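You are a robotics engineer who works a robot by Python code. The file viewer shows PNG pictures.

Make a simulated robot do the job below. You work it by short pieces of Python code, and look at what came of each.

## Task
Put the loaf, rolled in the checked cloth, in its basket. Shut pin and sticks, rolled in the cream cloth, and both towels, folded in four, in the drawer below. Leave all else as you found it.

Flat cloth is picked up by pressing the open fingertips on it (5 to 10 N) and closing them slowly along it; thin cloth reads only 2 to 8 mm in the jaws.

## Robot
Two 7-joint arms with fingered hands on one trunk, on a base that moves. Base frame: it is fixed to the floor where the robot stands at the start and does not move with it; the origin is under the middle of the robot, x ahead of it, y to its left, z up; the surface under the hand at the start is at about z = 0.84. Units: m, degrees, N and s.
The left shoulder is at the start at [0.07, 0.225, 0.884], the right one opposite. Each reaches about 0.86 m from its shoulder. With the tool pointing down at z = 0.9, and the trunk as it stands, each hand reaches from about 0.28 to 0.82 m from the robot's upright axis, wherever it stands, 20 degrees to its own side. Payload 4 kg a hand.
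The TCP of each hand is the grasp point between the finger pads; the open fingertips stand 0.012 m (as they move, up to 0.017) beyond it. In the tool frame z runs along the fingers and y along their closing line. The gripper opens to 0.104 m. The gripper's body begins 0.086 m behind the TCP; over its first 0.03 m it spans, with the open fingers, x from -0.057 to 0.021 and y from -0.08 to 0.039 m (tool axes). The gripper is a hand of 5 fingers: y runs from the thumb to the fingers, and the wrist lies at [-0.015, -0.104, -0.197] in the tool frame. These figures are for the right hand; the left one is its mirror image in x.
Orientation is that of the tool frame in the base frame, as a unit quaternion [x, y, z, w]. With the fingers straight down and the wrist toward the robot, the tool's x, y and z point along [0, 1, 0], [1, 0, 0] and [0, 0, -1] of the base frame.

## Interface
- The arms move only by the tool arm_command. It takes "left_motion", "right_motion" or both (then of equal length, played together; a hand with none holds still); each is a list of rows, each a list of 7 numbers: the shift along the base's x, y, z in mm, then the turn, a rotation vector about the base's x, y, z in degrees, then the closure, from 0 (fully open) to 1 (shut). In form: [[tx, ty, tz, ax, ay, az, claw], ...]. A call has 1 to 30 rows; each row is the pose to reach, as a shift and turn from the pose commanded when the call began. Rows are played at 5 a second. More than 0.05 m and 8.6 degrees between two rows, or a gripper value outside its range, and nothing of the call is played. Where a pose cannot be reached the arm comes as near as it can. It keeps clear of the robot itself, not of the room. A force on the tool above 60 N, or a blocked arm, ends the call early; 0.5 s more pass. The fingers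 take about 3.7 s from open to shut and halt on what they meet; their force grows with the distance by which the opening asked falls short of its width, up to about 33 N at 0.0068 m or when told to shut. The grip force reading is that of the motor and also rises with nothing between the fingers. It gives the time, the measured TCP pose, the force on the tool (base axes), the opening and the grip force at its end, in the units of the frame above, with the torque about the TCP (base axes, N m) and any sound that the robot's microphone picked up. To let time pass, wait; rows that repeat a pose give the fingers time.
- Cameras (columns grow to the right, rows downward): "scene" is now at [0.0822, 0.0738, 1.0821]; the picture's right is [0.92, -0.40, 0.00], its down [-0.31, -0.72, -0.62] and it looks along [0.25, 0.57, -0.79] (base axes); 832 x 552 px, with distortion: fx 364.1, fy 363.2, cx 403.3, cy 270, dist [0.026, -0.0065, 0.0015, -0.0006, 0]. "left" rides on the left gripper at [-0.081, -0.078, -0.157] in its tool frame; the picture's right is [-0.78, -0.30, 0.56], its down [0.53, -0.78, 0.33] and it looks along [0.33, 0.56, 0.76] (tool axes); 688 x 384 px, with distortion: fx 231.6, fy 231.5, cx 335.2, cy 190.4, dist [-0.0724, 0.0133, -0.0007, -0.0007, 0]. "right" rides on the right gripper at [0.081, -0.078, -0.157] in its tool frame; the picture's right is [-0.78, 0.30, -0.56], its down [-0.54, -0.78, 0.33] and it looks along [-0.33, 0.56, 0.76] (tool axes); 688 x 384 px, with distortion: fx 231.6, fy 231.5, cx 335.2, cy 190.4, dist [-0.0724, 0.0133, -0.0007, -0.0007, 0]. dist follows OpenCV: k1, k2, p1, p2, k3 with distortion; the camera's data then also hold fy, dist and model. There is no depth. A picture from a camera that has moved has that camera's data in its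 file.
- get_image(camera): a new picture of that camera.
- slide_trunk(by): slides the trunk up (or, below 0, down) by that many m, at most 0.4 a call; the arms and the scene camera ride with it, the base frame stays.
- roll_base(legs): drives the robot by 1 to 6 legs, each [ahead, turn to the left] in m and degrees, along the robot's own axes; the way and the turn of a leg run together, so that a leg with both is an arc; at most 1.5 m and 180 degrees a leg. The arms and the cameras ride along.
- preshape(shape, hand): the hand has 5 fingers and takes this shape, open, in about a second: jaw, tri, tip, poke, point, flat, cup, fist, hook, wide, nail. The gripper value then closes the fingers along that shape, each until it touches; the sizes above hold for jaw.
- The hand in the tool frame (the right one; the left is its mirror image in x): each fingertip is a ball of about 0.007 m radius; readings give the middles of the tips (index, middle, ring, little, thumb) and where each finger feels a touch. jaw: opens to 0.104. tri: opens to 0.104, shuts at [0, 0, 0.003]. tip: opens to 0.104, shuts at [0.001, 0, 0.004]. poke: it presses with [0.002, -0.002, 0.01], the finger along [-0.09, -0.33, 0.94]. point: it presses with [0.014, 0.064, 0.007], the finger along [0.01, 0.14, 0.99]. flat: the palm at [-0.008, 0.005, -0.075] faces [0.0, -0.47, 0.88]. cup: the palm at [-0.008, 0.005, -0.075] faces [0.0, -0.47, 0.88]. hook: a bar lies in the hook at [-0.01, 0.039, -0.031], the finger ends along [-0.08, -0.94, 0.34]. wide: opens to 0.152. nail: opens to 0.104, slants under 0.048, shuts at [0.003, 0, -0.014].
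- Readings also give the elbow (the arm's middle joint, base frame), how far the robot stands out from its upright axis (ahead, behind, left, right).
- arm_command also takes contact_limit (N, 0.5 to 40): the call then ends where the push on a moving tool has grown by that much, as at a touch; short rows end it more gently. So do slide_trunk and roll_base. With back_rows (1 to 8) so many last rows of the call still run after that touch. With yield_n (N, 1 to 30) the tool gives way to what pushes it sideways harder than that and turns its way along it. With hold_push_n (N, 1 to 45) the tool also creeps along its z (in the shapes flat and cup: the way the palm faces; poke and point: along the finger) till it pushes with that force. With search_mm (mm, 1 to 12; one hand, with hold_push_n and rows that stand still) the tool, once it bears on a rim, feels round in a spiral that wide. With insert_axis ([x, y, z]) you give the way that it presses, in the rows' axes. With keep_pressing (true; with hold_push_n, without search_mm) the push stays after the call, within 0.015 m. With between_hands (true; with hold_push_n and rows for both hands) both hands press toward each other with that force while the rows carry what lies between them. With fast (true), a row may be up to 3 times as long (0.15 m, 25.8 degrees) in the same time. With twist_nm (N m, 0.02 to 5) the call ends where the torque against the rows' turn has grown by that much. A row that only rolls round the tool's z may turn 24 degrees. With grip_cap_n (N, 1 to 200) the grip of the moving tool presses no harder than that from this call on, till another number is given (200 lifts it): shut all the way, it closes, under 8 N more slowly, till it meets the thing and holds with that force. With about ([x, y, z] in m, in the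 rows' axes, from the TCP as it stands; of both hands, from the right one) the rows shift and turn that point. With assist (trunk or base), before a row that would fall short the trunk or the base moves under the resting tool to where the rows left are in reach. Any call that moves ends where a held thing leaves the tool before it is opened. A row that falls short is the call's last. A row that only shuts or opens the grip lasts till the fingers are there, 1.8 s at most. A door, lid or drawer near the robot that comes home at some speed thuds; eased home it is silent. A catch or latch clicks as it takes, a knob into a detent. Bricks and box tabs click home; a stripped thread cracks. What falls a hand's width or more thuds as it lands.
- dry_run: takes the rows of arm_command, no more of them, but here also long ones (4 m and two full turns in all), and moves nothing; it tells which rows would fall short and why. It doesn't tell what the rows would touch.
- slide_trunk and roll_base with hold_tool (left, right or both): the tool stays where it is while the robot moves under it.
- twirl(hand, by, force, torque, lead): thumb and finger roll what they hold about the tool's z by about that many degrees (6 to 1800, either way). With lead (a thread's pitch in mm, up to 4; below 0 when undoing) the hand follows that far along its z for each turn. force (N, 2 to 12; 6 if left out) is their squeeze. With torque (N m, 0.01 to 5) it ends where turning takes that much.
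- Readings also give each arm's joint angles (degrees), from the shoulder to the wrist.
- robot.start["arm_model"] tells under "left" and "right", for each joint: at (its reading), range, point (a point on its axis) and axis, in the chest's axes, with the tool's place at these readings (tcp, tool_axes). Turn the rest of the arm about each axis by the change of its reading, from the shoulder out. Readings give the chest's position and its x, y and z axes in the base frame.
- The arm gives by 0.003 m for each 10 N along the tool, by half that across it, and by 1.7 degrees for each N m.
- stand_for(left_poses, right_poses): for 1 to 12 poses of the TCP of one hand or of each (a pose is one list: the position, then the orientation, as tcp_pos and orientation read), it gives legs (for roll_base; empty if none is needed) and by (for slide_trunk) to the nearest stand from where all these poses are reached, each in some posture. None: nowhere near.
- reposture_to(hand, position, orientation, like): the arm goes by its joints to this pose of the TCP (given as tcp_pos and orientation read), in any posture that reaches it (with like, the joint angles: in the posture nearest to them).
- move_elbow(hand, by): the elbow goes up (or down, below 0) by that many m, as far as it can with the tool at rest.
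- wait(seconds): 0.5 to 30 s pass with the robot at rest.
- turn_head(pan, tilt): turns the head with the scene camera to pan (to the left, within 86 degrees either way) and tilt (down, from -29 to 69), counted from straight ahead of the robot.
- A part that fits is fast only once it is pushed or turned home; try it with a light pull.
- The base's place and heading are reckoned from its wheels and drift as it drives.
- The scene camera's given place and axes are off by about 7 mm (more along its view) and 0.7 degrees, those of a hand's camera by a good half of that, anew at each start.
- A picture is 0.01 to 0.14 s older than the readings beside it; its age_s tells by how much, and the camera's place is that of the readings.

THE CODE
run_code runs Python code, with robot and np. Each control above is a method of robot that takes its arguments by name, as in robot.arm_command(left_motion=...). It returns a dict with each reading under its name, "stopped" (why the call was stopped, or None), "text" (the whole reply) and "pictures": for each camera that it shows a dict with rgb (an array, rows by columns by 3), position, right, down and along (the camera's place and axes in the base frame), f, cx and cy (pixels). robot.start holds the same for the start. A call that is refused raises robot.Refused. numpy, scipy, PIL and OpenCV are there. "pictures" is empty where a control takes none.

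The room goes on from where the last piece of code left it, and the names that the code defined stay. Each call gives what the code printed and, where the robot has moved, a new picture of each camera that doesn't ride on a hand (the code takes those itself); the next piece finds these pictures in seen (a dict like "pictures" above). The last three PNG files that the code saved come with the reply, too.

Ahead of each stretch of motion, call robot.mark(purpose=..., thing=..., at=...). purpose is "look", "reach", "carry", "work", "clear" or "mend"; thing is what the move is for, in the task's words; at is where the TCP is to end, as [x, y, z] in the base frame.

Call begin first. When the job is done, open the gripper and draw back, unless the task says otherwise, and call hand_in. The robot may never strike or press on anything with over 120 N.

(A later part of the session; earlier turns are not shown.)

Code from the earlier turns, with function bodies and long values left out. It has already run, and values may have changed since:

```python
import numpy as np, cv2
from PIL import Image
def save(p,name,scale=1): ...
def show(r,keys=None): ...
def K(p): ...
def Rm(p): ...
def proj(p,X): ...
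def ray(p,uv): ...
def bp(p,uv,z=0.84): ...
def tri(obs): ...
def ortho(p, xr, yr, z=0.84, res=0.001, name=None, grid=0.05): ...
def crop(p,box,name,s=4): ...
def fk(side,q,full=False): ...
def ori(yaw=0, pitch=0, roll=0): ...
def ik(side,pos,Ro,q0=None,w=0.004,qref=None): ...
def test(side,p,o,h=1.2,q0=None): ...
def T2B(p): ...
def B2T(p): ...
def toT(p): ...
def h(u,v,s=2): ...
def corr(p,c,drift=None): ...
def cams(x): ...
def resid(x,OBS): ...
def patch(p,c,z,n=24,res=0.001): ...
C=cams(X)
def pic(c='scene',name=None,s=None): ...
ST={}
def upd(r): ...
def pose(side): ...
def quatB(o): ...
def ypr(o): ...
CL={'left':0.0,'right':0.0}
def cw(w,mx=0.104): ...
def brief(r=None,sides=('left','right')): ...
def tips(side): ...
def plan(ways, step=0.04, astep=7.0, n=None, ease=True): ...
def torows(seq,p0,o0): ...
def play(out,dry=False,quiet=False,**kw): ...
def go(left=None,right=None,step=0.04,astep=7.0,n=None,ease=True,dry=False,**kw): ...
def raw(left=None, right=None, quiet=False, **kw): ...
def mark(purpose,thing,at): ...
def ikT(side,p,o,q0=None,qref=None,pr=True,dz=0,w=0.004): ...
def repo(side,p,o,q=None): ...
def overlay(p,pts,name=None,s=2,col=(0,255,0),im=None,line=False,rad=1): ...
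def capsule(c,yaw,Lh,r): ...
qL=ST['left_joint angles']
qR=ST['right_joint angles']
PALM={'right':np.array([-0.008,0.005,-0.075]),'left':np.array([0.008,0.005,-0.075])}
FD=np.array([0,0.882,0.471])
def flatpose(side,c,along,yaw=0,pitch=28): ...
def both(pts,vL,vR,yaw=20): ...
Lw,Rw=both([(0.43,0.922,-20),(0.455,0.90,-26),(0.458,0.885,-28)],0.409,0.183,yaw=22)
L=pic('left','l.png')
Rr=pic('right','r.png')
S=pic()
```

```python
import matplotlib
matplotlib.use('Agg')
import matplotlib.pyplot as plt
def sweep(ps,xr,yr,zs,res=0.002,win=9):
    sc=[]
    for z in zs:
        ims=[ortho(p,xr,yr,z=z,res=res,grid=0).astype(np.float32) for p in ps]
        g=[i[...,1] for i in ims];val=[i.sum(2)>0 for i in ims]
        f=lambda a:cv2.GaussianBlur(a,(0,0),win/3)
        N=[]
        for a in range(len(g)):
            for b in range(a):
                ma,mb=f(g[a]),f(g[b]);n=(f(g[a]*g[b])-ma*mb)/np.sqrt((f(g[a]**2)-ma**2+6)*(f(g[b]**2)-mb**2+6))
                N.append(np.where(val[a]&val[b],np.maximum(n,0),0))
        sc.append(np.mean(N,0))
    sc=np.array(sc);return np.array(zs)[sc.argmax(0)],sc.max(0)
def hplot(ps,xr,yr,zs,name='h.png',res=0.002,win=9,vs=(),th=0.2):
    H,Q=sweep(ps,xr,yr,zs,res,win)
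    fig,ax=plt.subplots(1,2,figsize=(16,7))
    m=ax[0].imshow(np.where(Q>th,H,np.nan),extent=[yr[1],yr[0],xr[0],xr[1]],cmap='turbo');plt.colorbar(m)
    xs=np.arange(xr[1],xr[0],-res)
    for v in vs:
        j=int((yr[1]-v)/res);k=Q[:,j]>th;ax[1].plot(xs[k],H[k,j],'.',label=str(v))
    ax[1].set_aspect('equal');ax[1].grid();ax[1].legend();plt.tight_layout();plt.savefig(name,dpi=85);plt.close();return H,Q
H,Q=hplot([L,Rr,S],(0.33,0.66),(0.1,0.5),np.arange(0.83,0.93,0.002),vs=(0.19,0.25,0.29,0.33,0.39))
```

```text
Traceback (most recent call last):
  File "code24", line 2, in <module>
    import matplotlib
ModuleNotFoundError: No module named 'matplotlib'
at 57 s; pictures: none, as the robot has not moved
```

```python
def sweep(ps,xr,yr,zs,res=0.002,win=9):
    sc=[]
    for z in zs:
        ims=[ortho(p,xr,yr,z=z,res=res,grid=0).astype(np.float32) for p in ps]
        g=[i[...,1].copy() for i in ims];val=[i.sum(2)>0 for i in ims]
        f=lambda a:cv2.GaussianBlur(a,(0,0),win/3)
        N=[]
        for a in range(len(g)):
            for b in range(a):
                ma,mb=f(g[a]),f(g[b]);n=(f(g[a]*g[b])-ma*mb)/np.sqrt((np.maximum(f(g[a]**2)-ma**2,0)+6)*(np.maximum(f(g[b]**2)-mb**2,0)+6))
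                N.append(np.where(val[a]&val[b],np.maximum(n,0),0))
        sc.append(np.mean(N,0))
    sc=np.array(sc);return np.array(zs)[sc.argmax(0)],sc.max(0)
def hplot(ps,xr,yr,zs,name='h.png',res=0.002,win=9,vs=(),th=0.2):
    H,Q=sweep(ps,xr,yr,zs,res,win)
    im=cv2.applyColorMap(((H-zs[0])/(zs[-1]-zs[0])*255).astype(np.uint8),cv2.COLORMAP_TURBO)[...,::-1].copy();im[Q<th]=0
    k=3;im=cv2.resize(im,None,fx=k,fy=k,interpolation=cv2.INTER_NEAREST);rs=res/k
    for x in np.arange(np.ceil(xr[0]/.05)*.05,xr[1],.05): cv2.putText(im,'%.2f -'%x,(2,int((xr[1]-x)/rs)+4),0,0.4,(255,255,255),1)
    for y in np.arange(np.ceil(yr[0]/.05)*.05,yr[1],.05): cv2.putText(im,'%.2f'%y,(int((yr[1]-y)/rs)-16,12),0,0.4,(255,255,255),1)
    xs=np.arange(xr[1],xr[0],-res);s=2200;pl=np.full((im.shape[0],int((xr[1]-xr[0])*s)+60,3),255,np.uint8);y0=im.shape[0]-40
    for x in np.arange(np.ceil(xr[0]/.02)*.02,xr[1],.02):
        a=int((x-xr[0])*s)+40;cv2.line(pl,(a,0),(a,y0),(220,220,220));cv2.putText(pl,'%.2f'%x,(a-16,y0+20),0,0.4,(0,0,0),1)
    for z in np.arange(np.ceil(zs[0]/.02)*.02,zs[-1]+.001,.02):
        a=y0-int((z-zs[0])*s);cv2.line(pl,(40,a),(pl.shape[1],a),(220,220,220));cv2.putText(pl,'%.2f'%z,(0,a+4),0,0.4,(0,0,0),1)
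    cols=[(255,0,0),(255,160,0),(0,160,0),(0,0,255),(160,0,160),(0,0,0)]
    for n,v in enumerate(vs):
        j=int((yr[1]-v)/res);cv2.putText(pl,str(v),(50+60*n,15),0,0.5,cols[n],1)
        for i in np.where(Q[:,j]>th)[0]: cv2.circle(pl,(int((xs[i]-xr[0])*s)+40,y0-int((H[i,j]-zs[0])*s)),2,cols[n],-1)
    Image.fromarray(np.hstack([im,pl])).save(name);return H,Q
H,Q=hplot([L,Rr,S],(0.33,0.66),(0.1,0.5),np.arange(0.83,0.93,0.002),vs=(0.19,0.25,0.29,0.33,0.39),th=0.35)
```

```text
at 57 s; pictures: h.png
```

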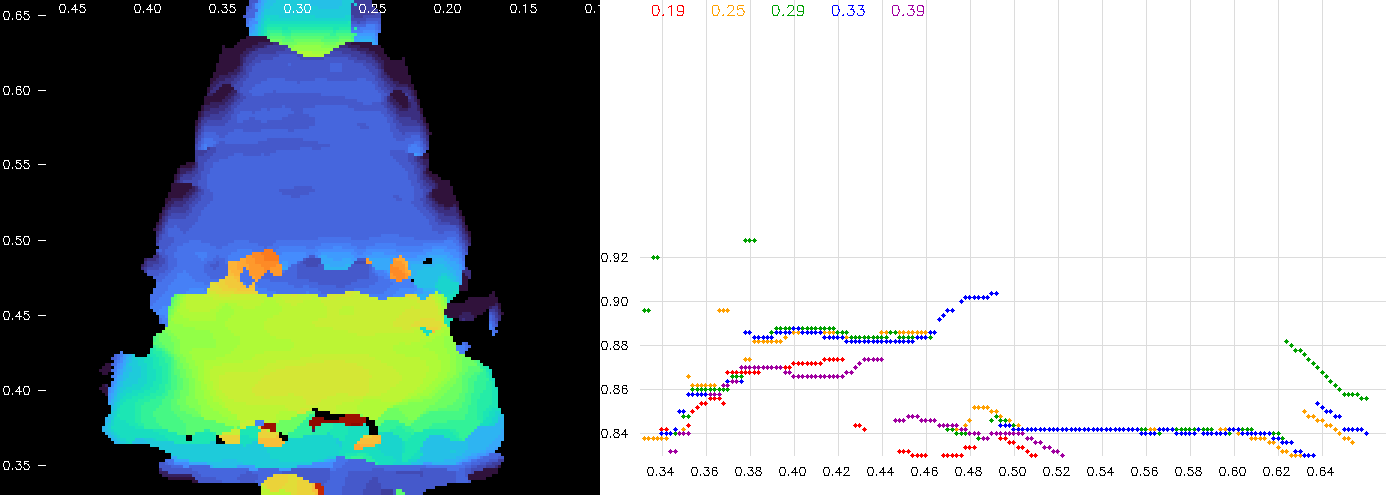

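```python
Lw,Rw=both([(0.455,0.872,-28),(0.450,0.860,-28)],0.409,0.183,yaw=22)
go(left=Lw,right=Rw,step=0.012,quiet=True)
mark("clear","the checked cloth",[0.47,0.42,0.93])
c=cw(0.026)
raw(left=[[0,0,0,c]]*2,right=[[0,0,0,c]]*2,quiet=True)
go(left=[([0.466,0.412,0.90],ori(-22,-25)),([0.46,0.44,0.95],ori(-30,-10)),([0.47,0.50,0.97],ori(-45,0),cw(0.05))],
   right=[([0.466,0.18,0.90],ori(22,-25)),([0.44,0.19,0.95],ori(18,0)),([0.385,0.25,0.945],ori(12,24),cw(0.06))],step=0.035)
r=upd(robot.preshape(shape='flat',hand='right'));CL['right']=0.0;brief(r);print(ST['right_fingertips']);print(tips('right'))
L=pic('left','l.png');Rr=pic('right','r.png');S=pic()
```

```text
t 62.2 stopped: None ["left joints allow a turn about the tool's z of: [170.0, -160.0]", "right joints allow a turn about the tool's z of: [60.0, -300.0]"]
  left [0.4709 0.5002 0.9694] ypr [-45.5   0.1  -0.1] F [ 0.1 -0.1  1.3] w 0.0482 g 0.0 q [ 40.  44. -28. 108.  65. -81.  -6.] el [0.18 0.74 1.03]
  right [0.3844 0.2498 0.9449] ypr [11.8 24.   0.2] F [ 0.1 -0.7  0.8] w 0.059 g 0.0 q [ 24.  26. -54. 135.  -9. -84.  50.] el [ 0.13 -0.06  0.93]
t 63.1 stopped: None []
  left [0.4708 0.5001 0.9691] ypr [-45.4   0.1  -0.1] F [-0.  -0.2  1.3] w 0.0482 g 0.1 q [ 40.  44. -28. 108.  65. -81.  -6.] el [0.18 0.74 1.03]
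  right [0.3851 0.2503 0.945 ] ypr [11.9 23.9  0.3] F [-0.1 -0.8  1. ] w 0.096 g 0.0 q [ 25.  26. -54. 135.  -8. -84.  49.] el [ 0.13 -0.06  0.93]
[[0.0113, 0.0907, -0.0185], [-0.0105, 0.1, -0.0133], [-0.0323, 0.0918, -0.0178], [-0.0526, 0.0718, -0.0324], [0.0463, 0.0528, -0.0455]]
[[0.4566 0.2767 0.9987]
 [0.4714 0.2575 0.9976]
 [0.4668 0.2343 0.9983]
 [0.4473 0.2094 1.0035]
 [0.4047 0.3015 1.0082]]
at 63 s; pictures: scene, l.png, r.png
```

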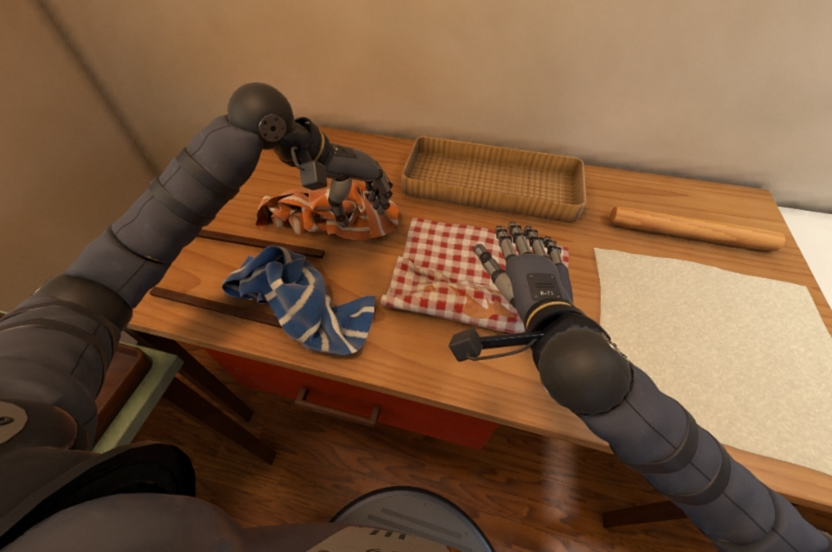

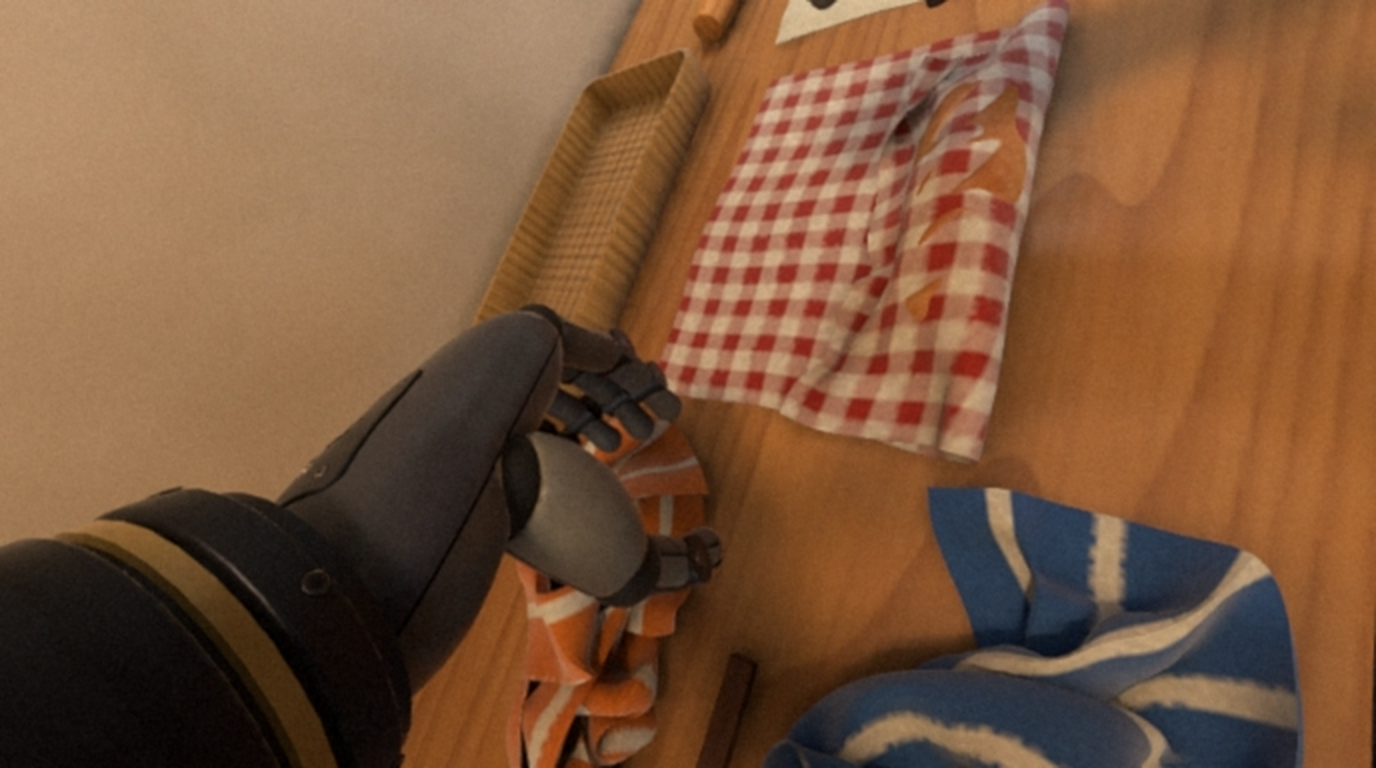

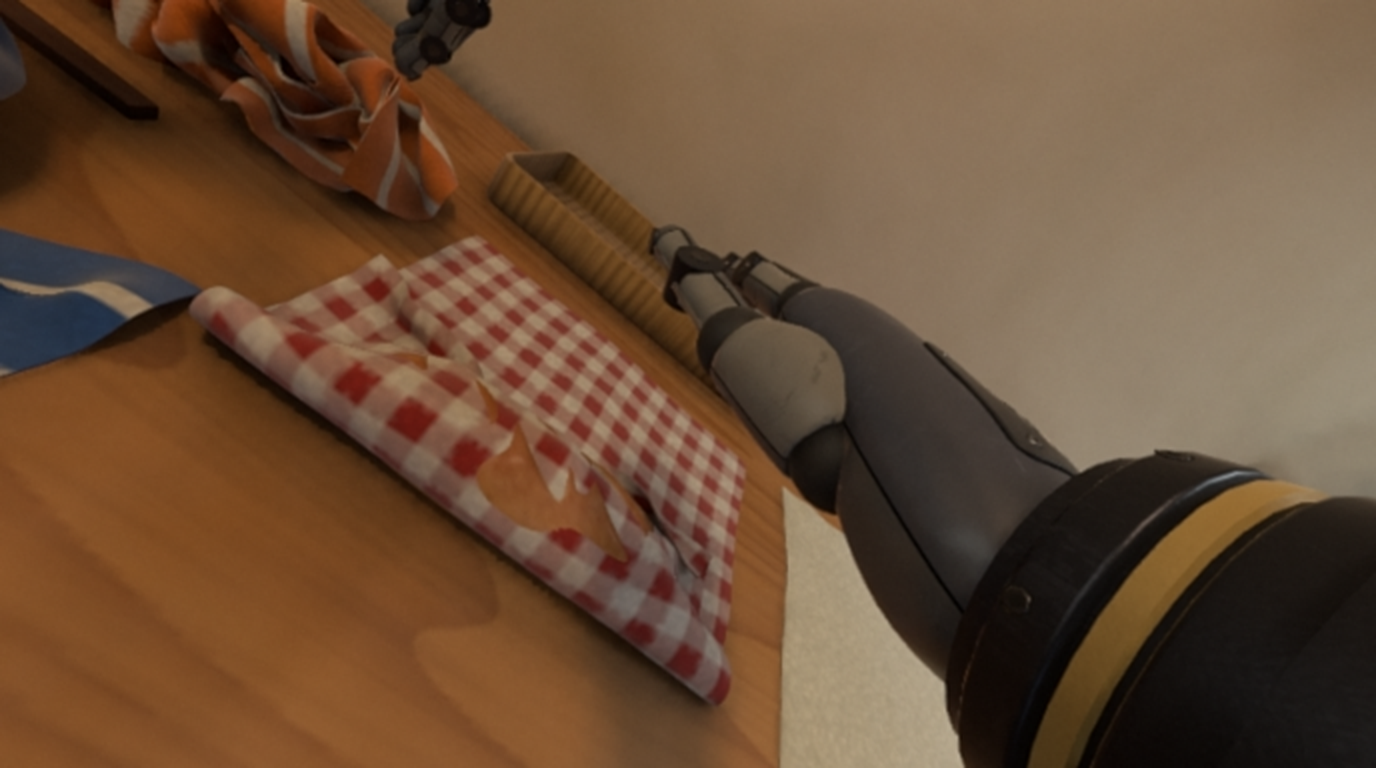

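```python
ims=[ortho(p,(0.32,0.66),(0.1,0.5),z=0.885,res=0.0008,grid=0.05) for p in (L,Rr,S)]
Image.fromarray(np.hstack(ims)).save('o1.png')
crop(L,(370,0,570,250),'c.png',4)
```

```text
at 63 s; pictures: o1.png, c.png
```

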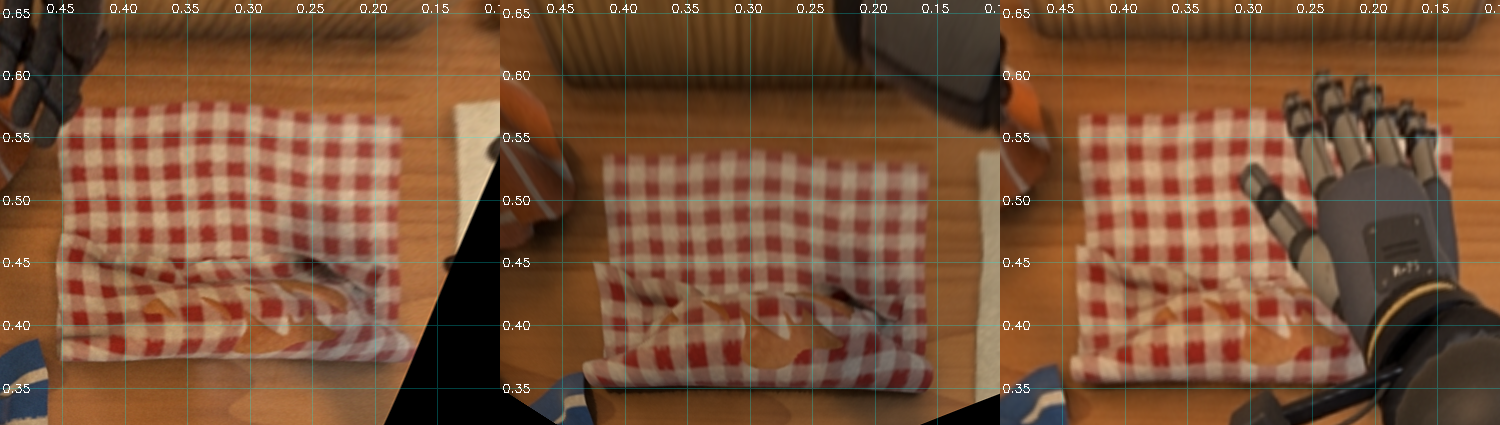

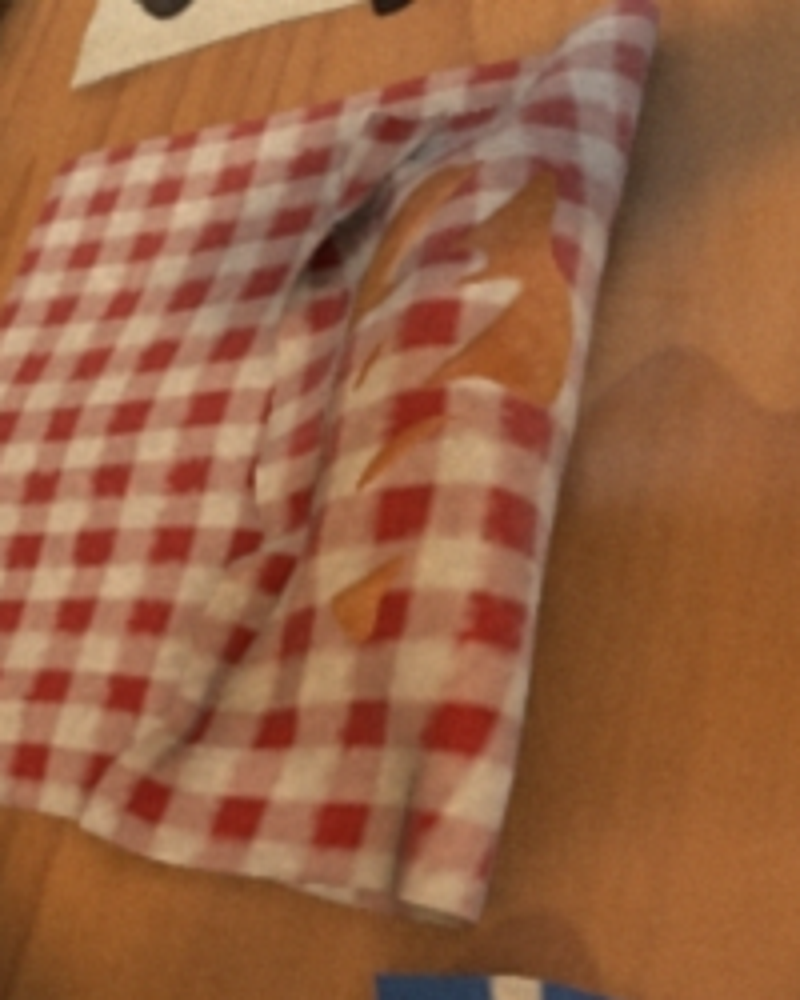

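```python
p,o=flatpose('right',[0.399,0.303,0.912],0.09,10,29)
mark("reach","the loaf in the checked cloth",p)
go(right=[(p+[0,-0.005,0.035],o),(p,o)],step=0.03)
r=raw(right=[[0,0,0,0]]*4,hold_push_n=4)
print(tips('right'))
mark("work","the loaf in the checked cloth",p+[0.09,0,0])
r=raw(right=[[d,0,0,0] for d in np.linspace(0.005,0.08,14)],hold_push_n=4)
L=pic('left','l.png');Rr=pic('right','r.png');S=pic()
```

```text
t 64.9 stopped: None ["right joints allow a turn about the tool's z of: [60.0, -240.0]"]
  right [0.3401 0.3006 0.8419] ypr [10.2 29.  -0.5] F [-0.1 -0.6  0.9] w 0.0 g 0.0 q [ 12.  23. -69. 123. -38. -73.  64.] el [ 0.06 -0.04  0.9 ]
t 66.1 stopped: None ['left_mean force: [-0.57, 1.3, 0.53]', 'right_mean force: [-0.44, -0.75, 0.68]', "right joints allow a turn about the tool's z of: [60.0, -240.0]"]
  right [0.3407 0.3006 0.8377] ypr [10.2 29.  -0.5] F [-0.8 -0.7  0.7] w 0.0 g 0.0 q [ 12.  23. -69. 122. -39. -73.  64.] el [ 0.06 -0.04  0.9 ]
[[0.4095 0.326  0.9054]
 [0.4234 0.3052 0.901 ]
 [0.4193 0.2818 0.9061]
 [0.398  0.2563 0.9072]
 [0.3605 0.3461 0.9066]]
t 69.4 stopped: None ["right joints allow a turn about the tool's z of: [60.0, -100.0]"]
  right [0.4204 0.3007 0.8243] ypr [10.3 29.2 -0.2] F [-0.9 -0.3  3.1] w 0.0 g 0.2 q [ 19.  20. -63. 111. -31. -64.  64.] el [ 0.1  -0.02  0.91]
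at 70 s; pictures: scene, l.png, r.png
```

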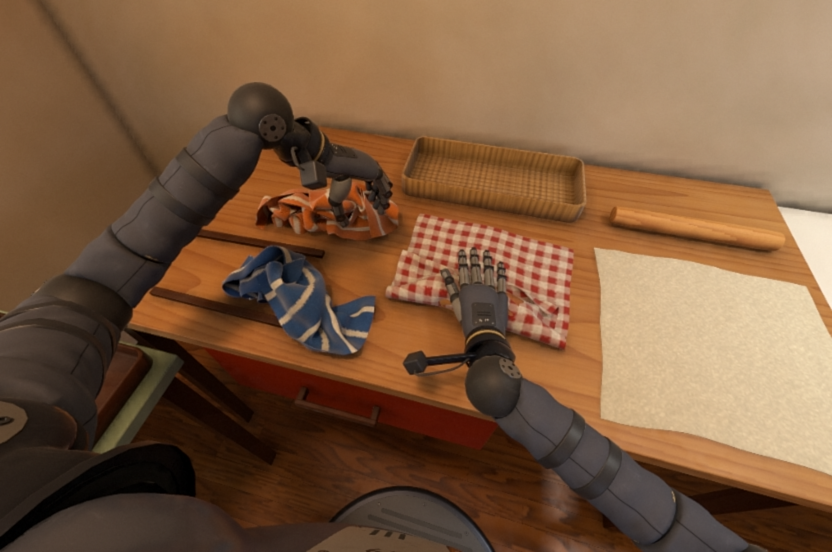

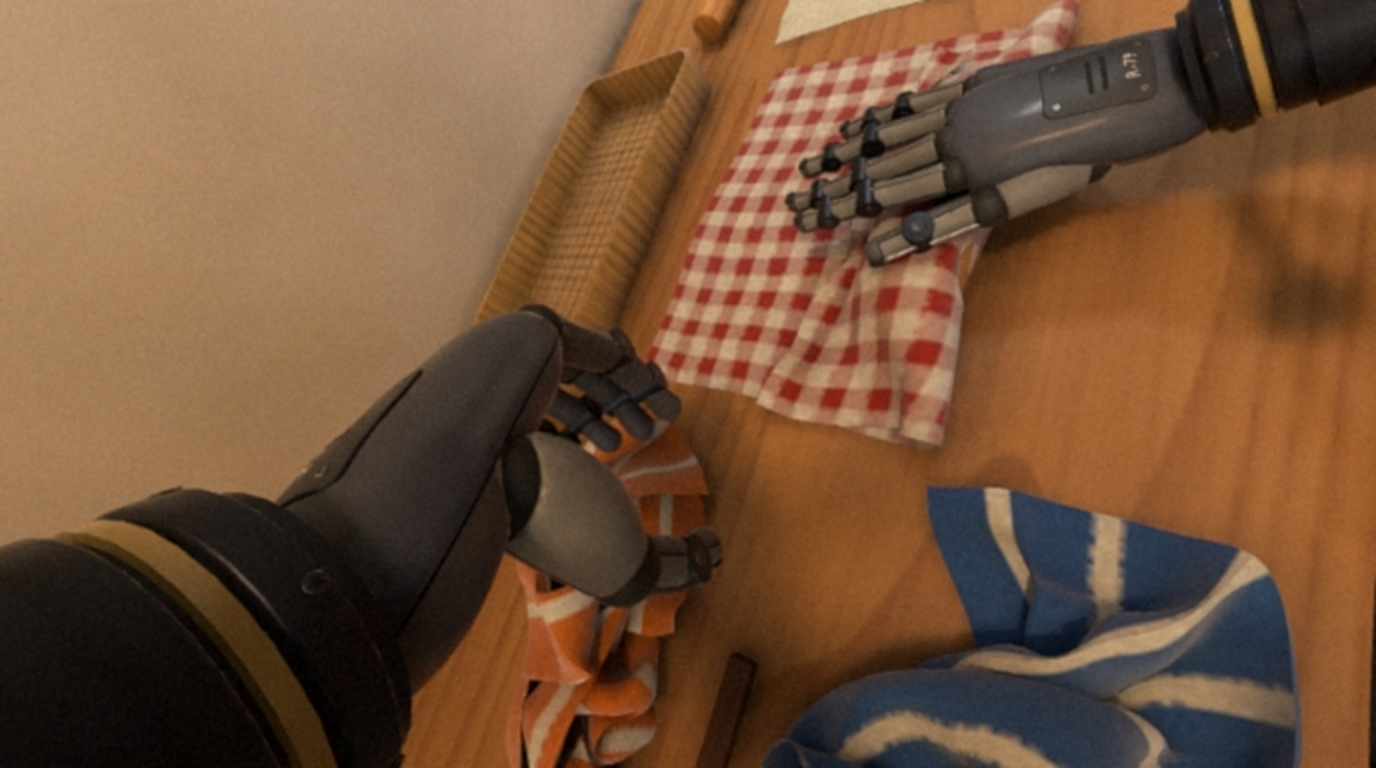

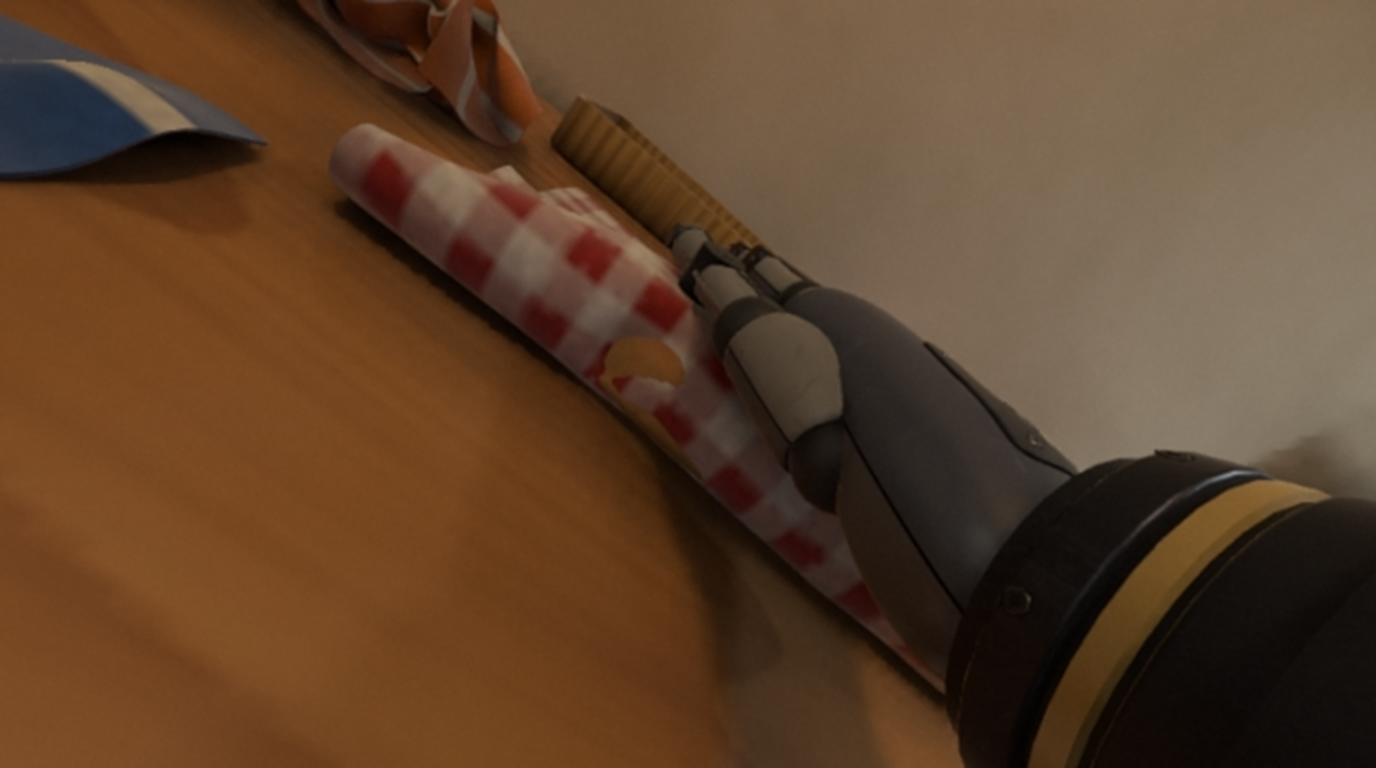

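```python
ims=[ortho(p,(0.32,0.66),(0.1,0.5),z=0.885,res=0.0008,grid=0.05) for p in (L,S)]
Image.fromarray(np.hstack(ims)).save('o1.png')
crop(Rr,(150,40,480,350),'c.png',4)
def cr(p,c,r,s):
    uv=proj(p,c)[0].astype(int);x0=max(uv[0]-r,0);y0=max(uv[1]-r,0)
    return np.array(Image.fromarray(p['rgb']).crop((x0,y0,x0+2*r,y0+2*r)).resize((s,s),Image.BICUBIC))
Image.fromarray(np.hstack([cr(C[k],[0.736,0.622,0.865],50,500) for k in ('S2','S1','R4')])).save('c2.png')
print(tips('right'))
```

```text
[[0.4891 0.3258 0.8922]
 [0.5031 0.305  0.8877]
 [0.4989 0.2816 0.8927]
 [0.4777 0.256  0.8937]
 [0.4394 0.3464 0.8945]]
at 70 s; pictures: o1.png, c.png, c2.png
```

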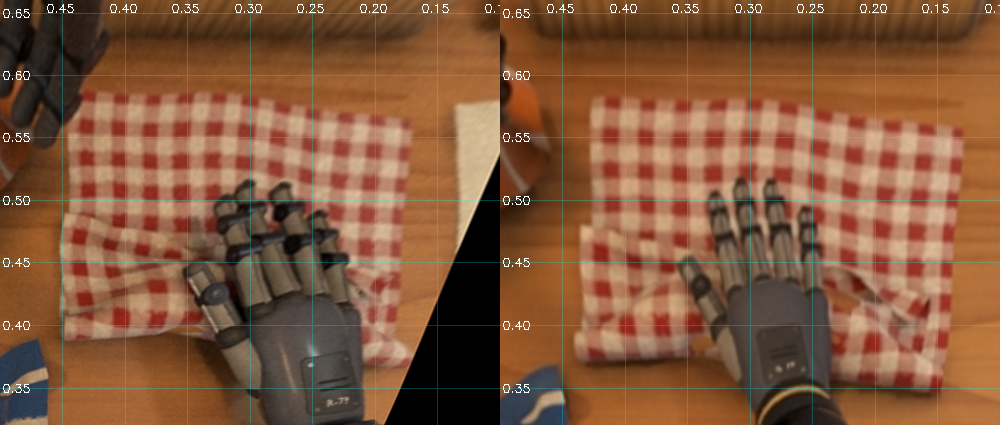

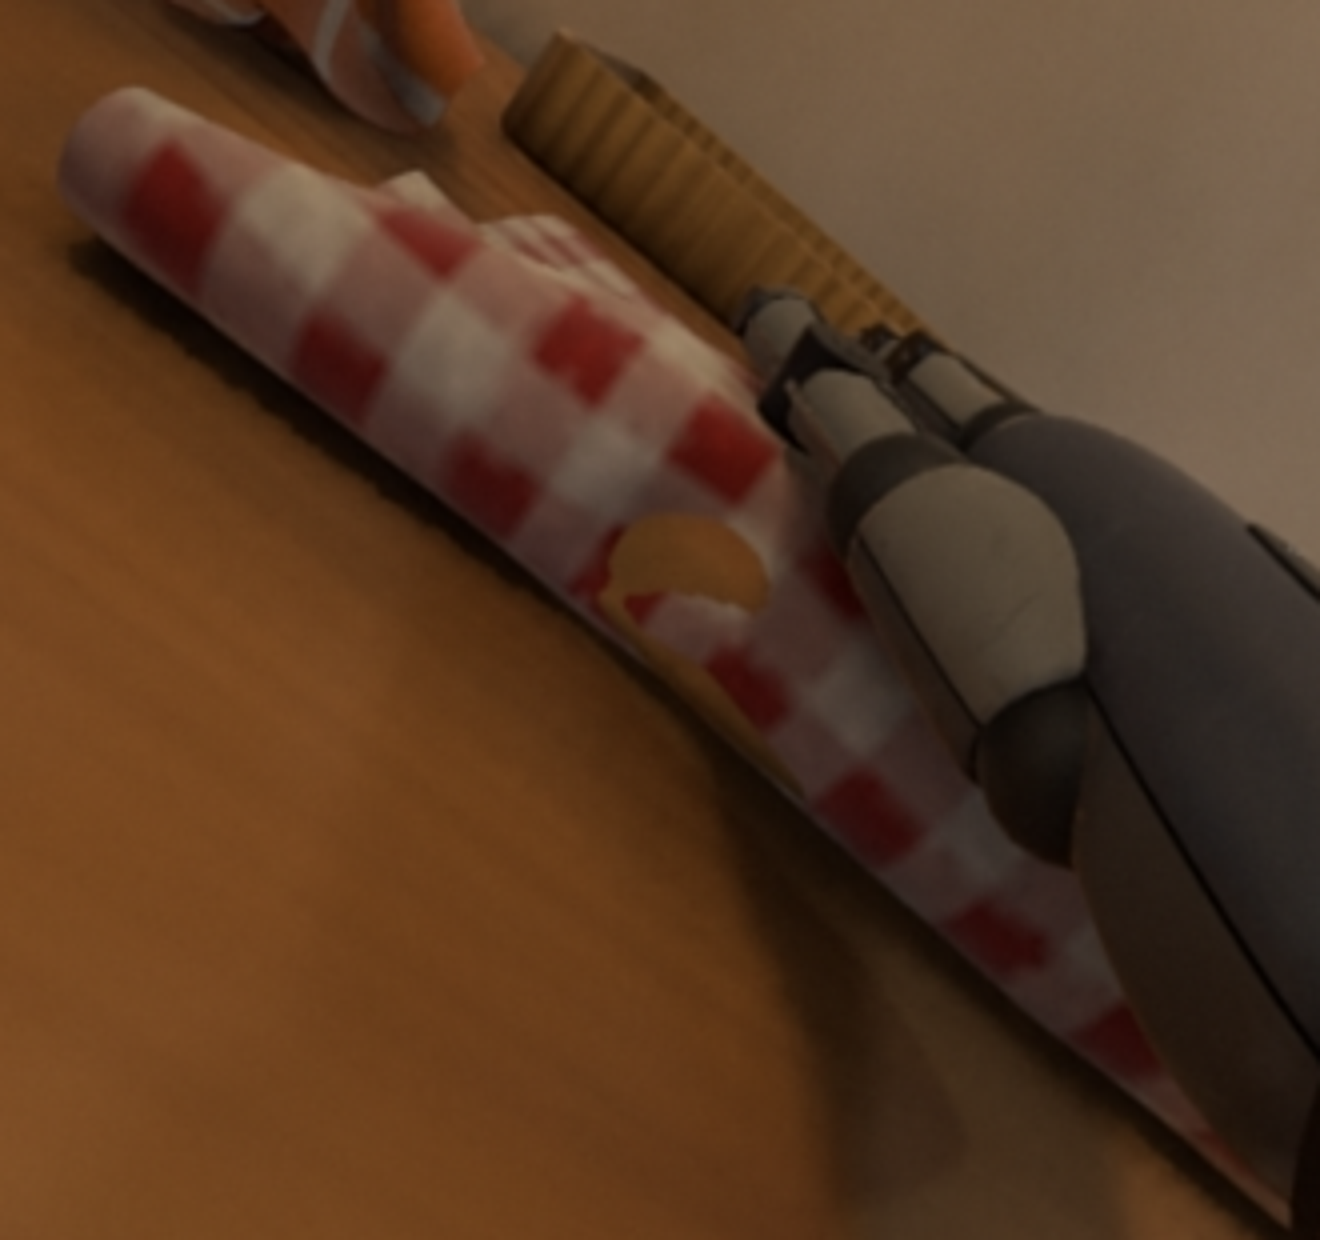

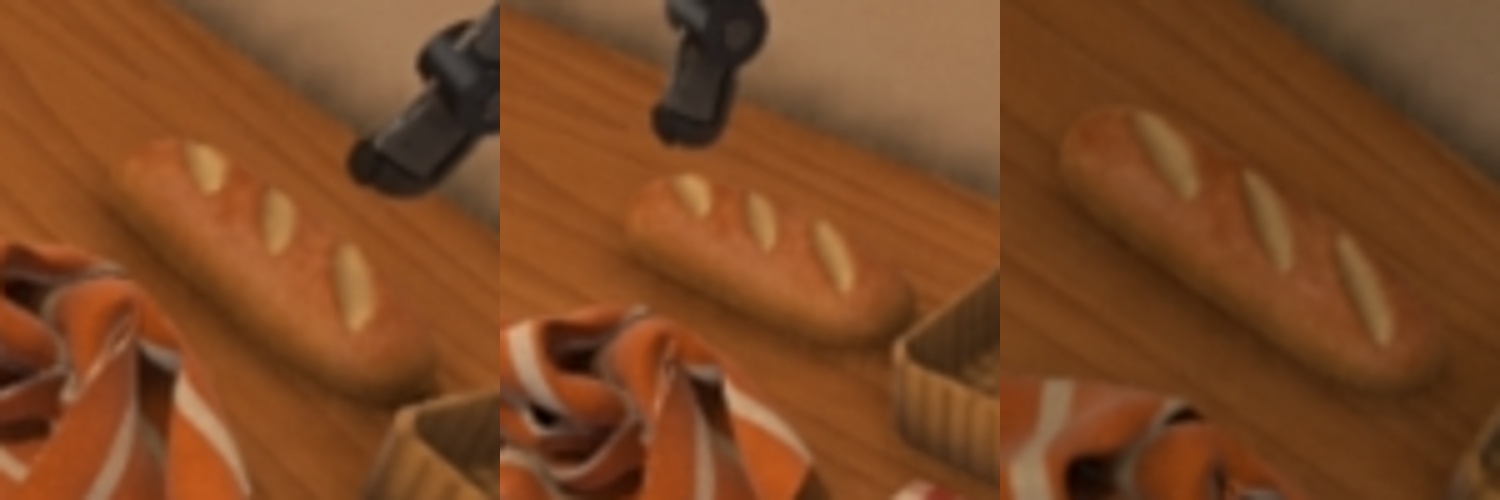

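```python
mark("clear","the loaf in the checked cloth",[0.50,0.21,0.95])
p,o=pose('right')
go(right=[(p+[0,0,0.04],o),([0.46,0.24,0.925],ori(14,20)),([0.53,0.17,0.945],ori(16,8))],step=0.035,quiet=True)
r=upd(robot.preshape(shape='jaw',hand='right'));CL['right']=0.0
L=pic('left');Rr=pic('right');S=pic()
ims=[ortho(p,(0.32,0.70),(0.08,0.5),z=0.842,res=0.0008,grid=0.05) for p in (L,Rr,S)]
Image.fromarray(np.hstack(ims)).save('o1.png')
```

```text
at 73 s; pictures: scene, o1.png
```

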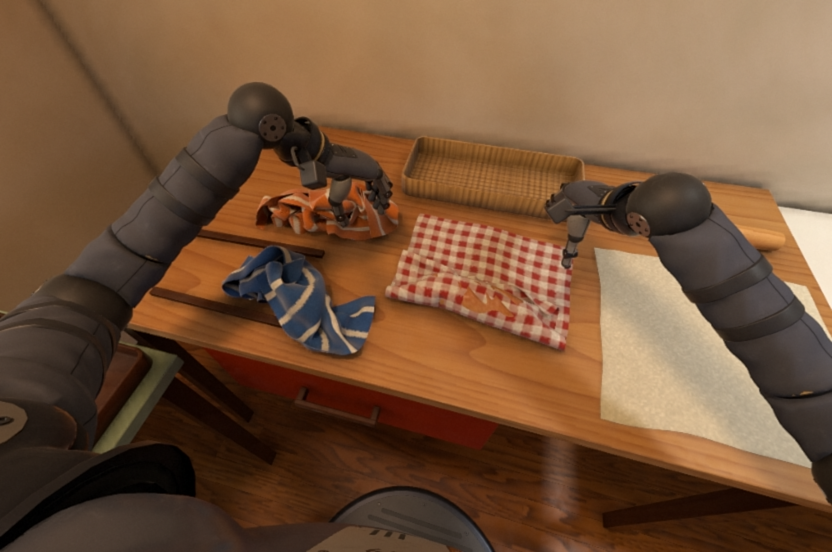

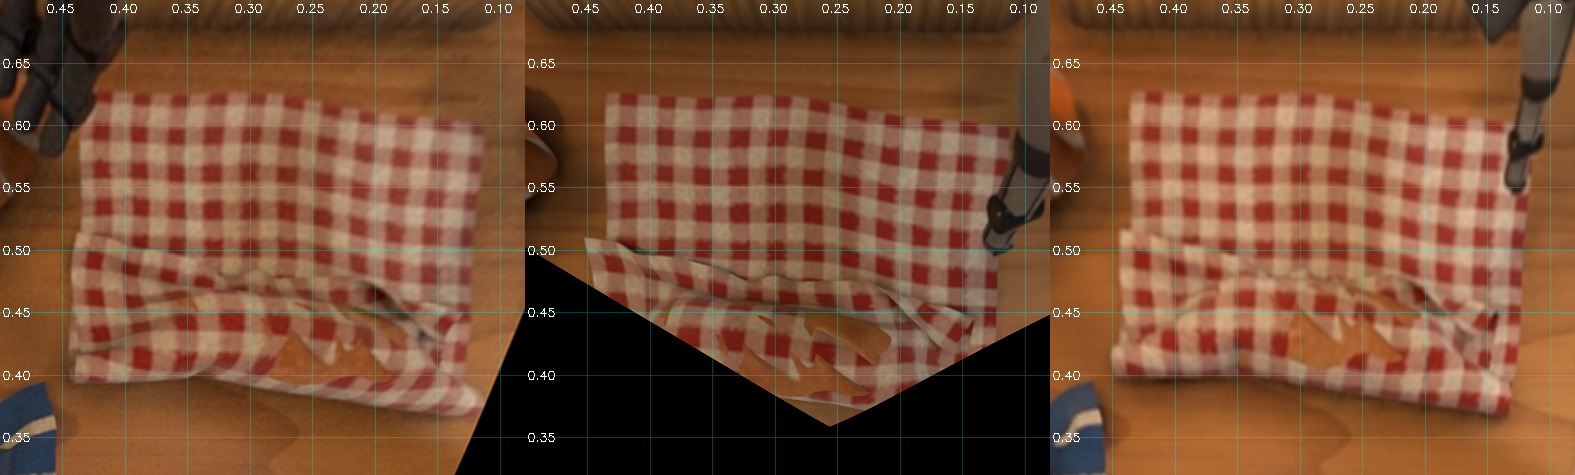

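```python
def pinch(sides,force=6,n=7,pre=3,cap=20):
    a={}
    for s in sides:
        c0=CL[s];a[s]=[[0,0,0,c] for c in [c0]*pre+list(np.linspace(c0,1,n+1)[1:])+[1]]
    return raw(**a,hold_push_n=force,grip_cap_n=cap)
mark("reach","the checked cloth",[0.597,0.388,0.853])
oL=ori(-18,0);oR=ori(10,0);c=cw(0.037)
go(left=[([0.55,0.42,0.935],ori(-28,0),cw(0.042)),([0.597,0.388,0.885],oL,c),([0.597,0.388,0.856],oL,c)],
   right=[([0.555,0.163,0.92],ori(12,3),cw(0.06)),([0.577,0.16,0.885],oR,c),([0.577,0.16,0.856],oR,c)],step=0.025)
print(tips('left'),tips('right'))
mark("work","the checked cloth",[0.597,0.388,0.852])
pinch(['left','right'])
L=pic('left','l.png');Rr=pic('right','r.png')
```

```text
t 76.2 stopped: None ["left joints allow a turn about the tool's z of: [70.0, -100.0]", "right joints allow a turn about the tool's z of: [110.0, -90.0]"]
  left [0.5971 0.3876 0.8552] ypr [-18.2   0.3  -0.2] F [0.6 1.6 1.3] w 0.0377 g 0.0 q [ 46.  17. -42.  76.  29. -68.  19.] el [0.25 0.6  0.99]
  right [0.5769 0.1598 0.8555] ypr [10.1 -0.2  0. ] F [-0.1  0.7 -0.4] w 0.0384 g 0.1 q [ 47.  24. -47.  82.  30. -69.  29.] el [ 0.22 -0.05  1.  ]
[[0.6197 0.3743 0.8512]
 [0.6254 0.3897 0.8517]
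 [0.6296 0.4048 0.8549]
 [0.637  0.4191 0.8675]
 [0.5717 0.3966 0.8518]] [[0.5995 0.1701 0.8512]
 [0.6042 0.1538 0.8517]
 [0.6082 0.1379 0.8541]
 [0.6171 0.1243 0.8678]
 [0.5513 0.1556 0.8526]]
t 79.9 stopped: stopped in row 9 (left hand): the held thing left the tool; the commanded pose is now the measured one ['left_mean force: [0.0, 0.5, 4.09]', 'right_mean force: [0.5, 0.79, 4.61]', "left joints allow a turn about the tool's z of: [70.0, -100.0]", "right joints allow a turn about the tool's z of: [110.0, -90.0]", 'stopped in row 9 (left hand): the held thing left the tool; the commanded pose is now the measured one']
  left [0.5965 0.387  0.8517] ypr [-18.2   0.5  -0.1] F [-1.4  0.5  3.5] w 0.0067 g 20.3 q [ 46.  17. -42.  76.  29. -67.  19.] el [0.25 0.6  0.99]
  right [0.5772 0.1607 0.8516] ypr [10.   0.5  0.2] F [ 1.2 -0.1  3.8] w 0.0055 g 20.0 q [ 46.  24. -47.  82.  30. -68.  29.] el [ 0.22 -0.05  1.  ]
at 81 s; pictures: scene, l.png, r.png
```

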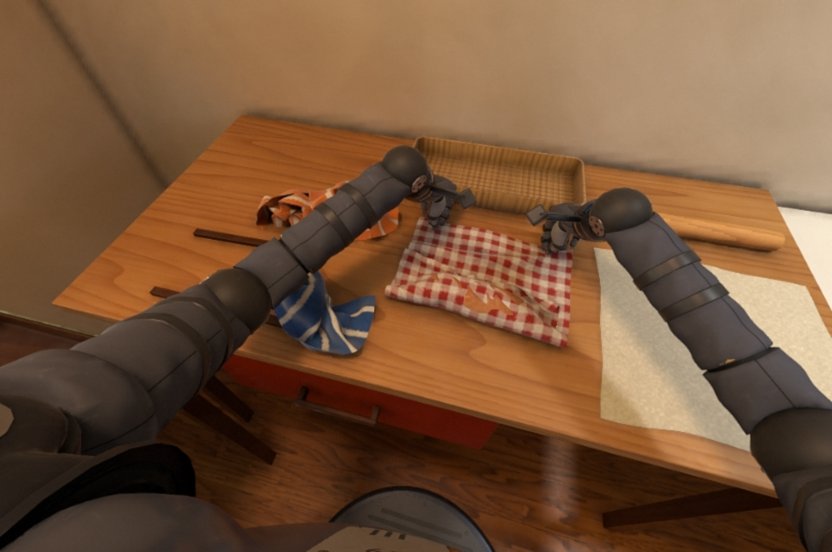

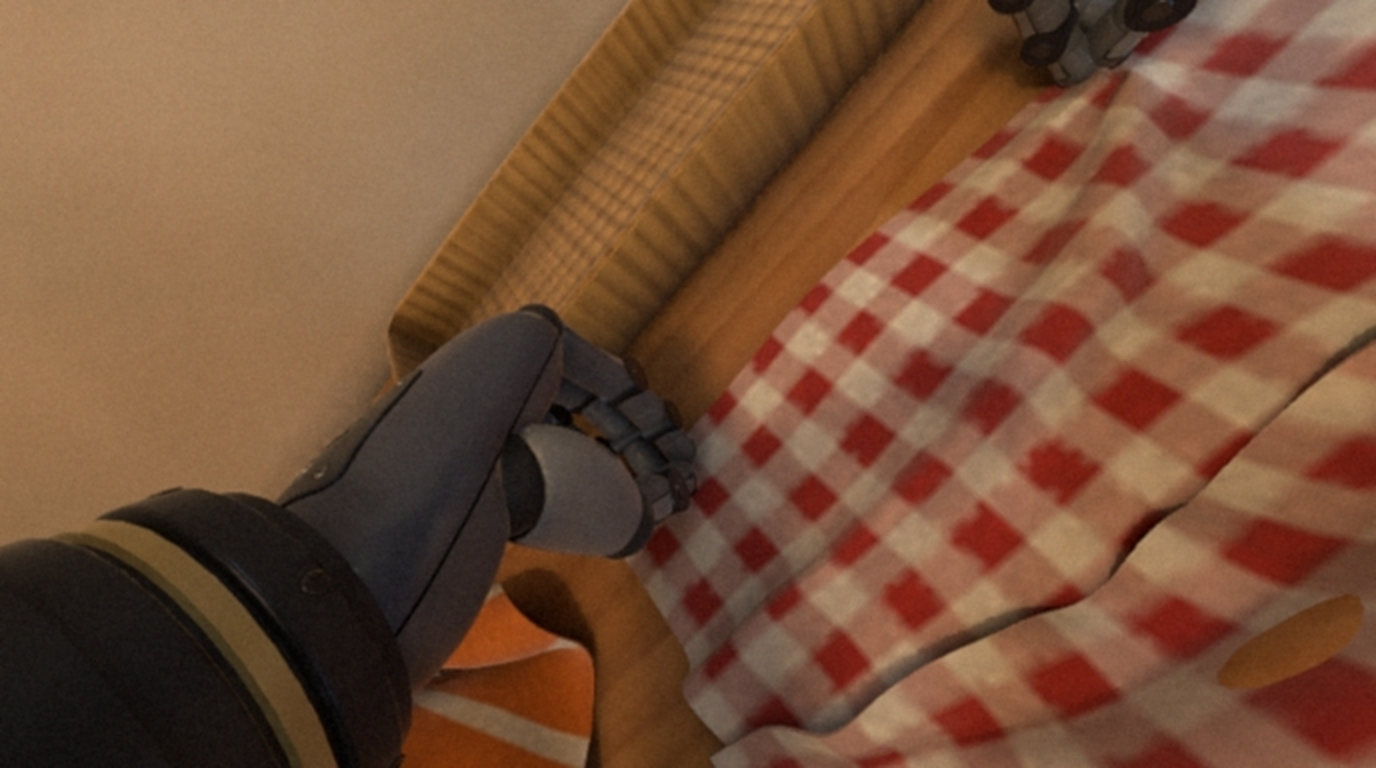

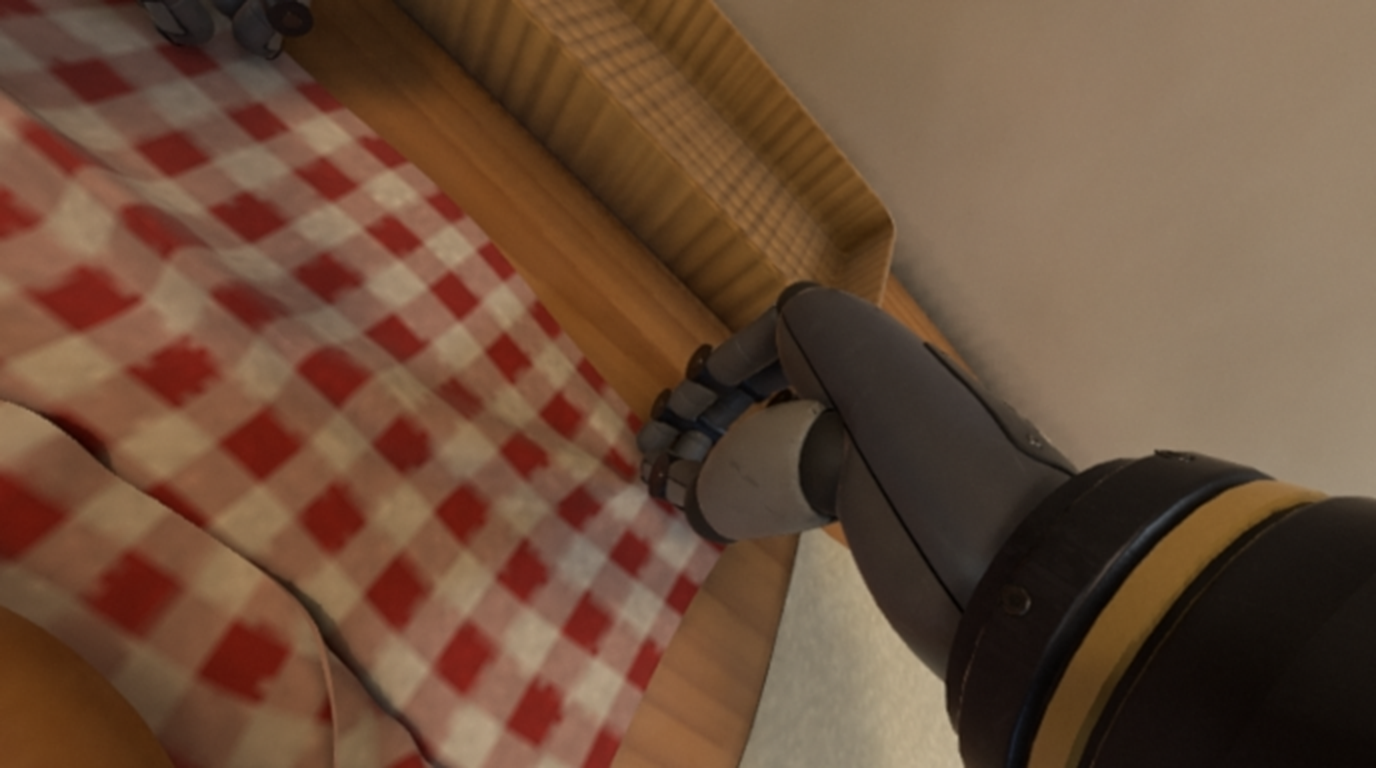

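```python
print(tips('left'),tips('right'),ST['left_fingertips'],ST['right_fingertips'])
a=np.array(Image.fromarray(Rr['rgb'][0:70,50:190]).resize((840,420),Image.BICUBIC));b=np.array(Image.fromarray(L['rgb'][0:70,470:610]).resize((840,420),Image.BICUBIC))
c=np.array(Image.fromarray(L['rgb'][200:270,270:410]).resize((840,420),Image.BICUBIC));d=np.array(Image.fromarray(Rr['rgb'][200:270,270:410]).resize((840,420),Image.BICUBIC))
im=np.vstack([np.hstack([a,b]),np.hstack([c,d])]);Image.fromarray((255*(im/255)**0.6).astype(np.uint8)).save('c.png')
```

```text
[[0.6037 0.3789 0.8485]
 [0.6096 0.3943 0.8481]
 [0.6137 0.4097 0.8521]
 [0.62   0.4238 0.8642]
 [0.5902 0.3888 0.8495]] [[0.584  0.1688 0.8487]
 [0.5869 0.1508 0.8504]
 [0.5878 0.1358 0.8508]
 [0.5932 0.1202 0.8633]
 [0.5773 0.1613 0.8527]] [[-0.0055, 0.0093, 0.0033], [0.011, 0.0101, 0.0037], [0.0269, 0.0093, -0.0004], [0.0422, 0.011, -0.0125], [-0.0003, -0.0066, 0.0021]] [[0.0068, 0.0081, 0.003], [-0.0114, 0.0078, 0.0012], [-0.0264, 0.0061, 0.0008], [-0.0426, 0.0088, -0.0118], [0.0006, 0.0002, -0.0011]]
at 81 s; pictures: c.png
```

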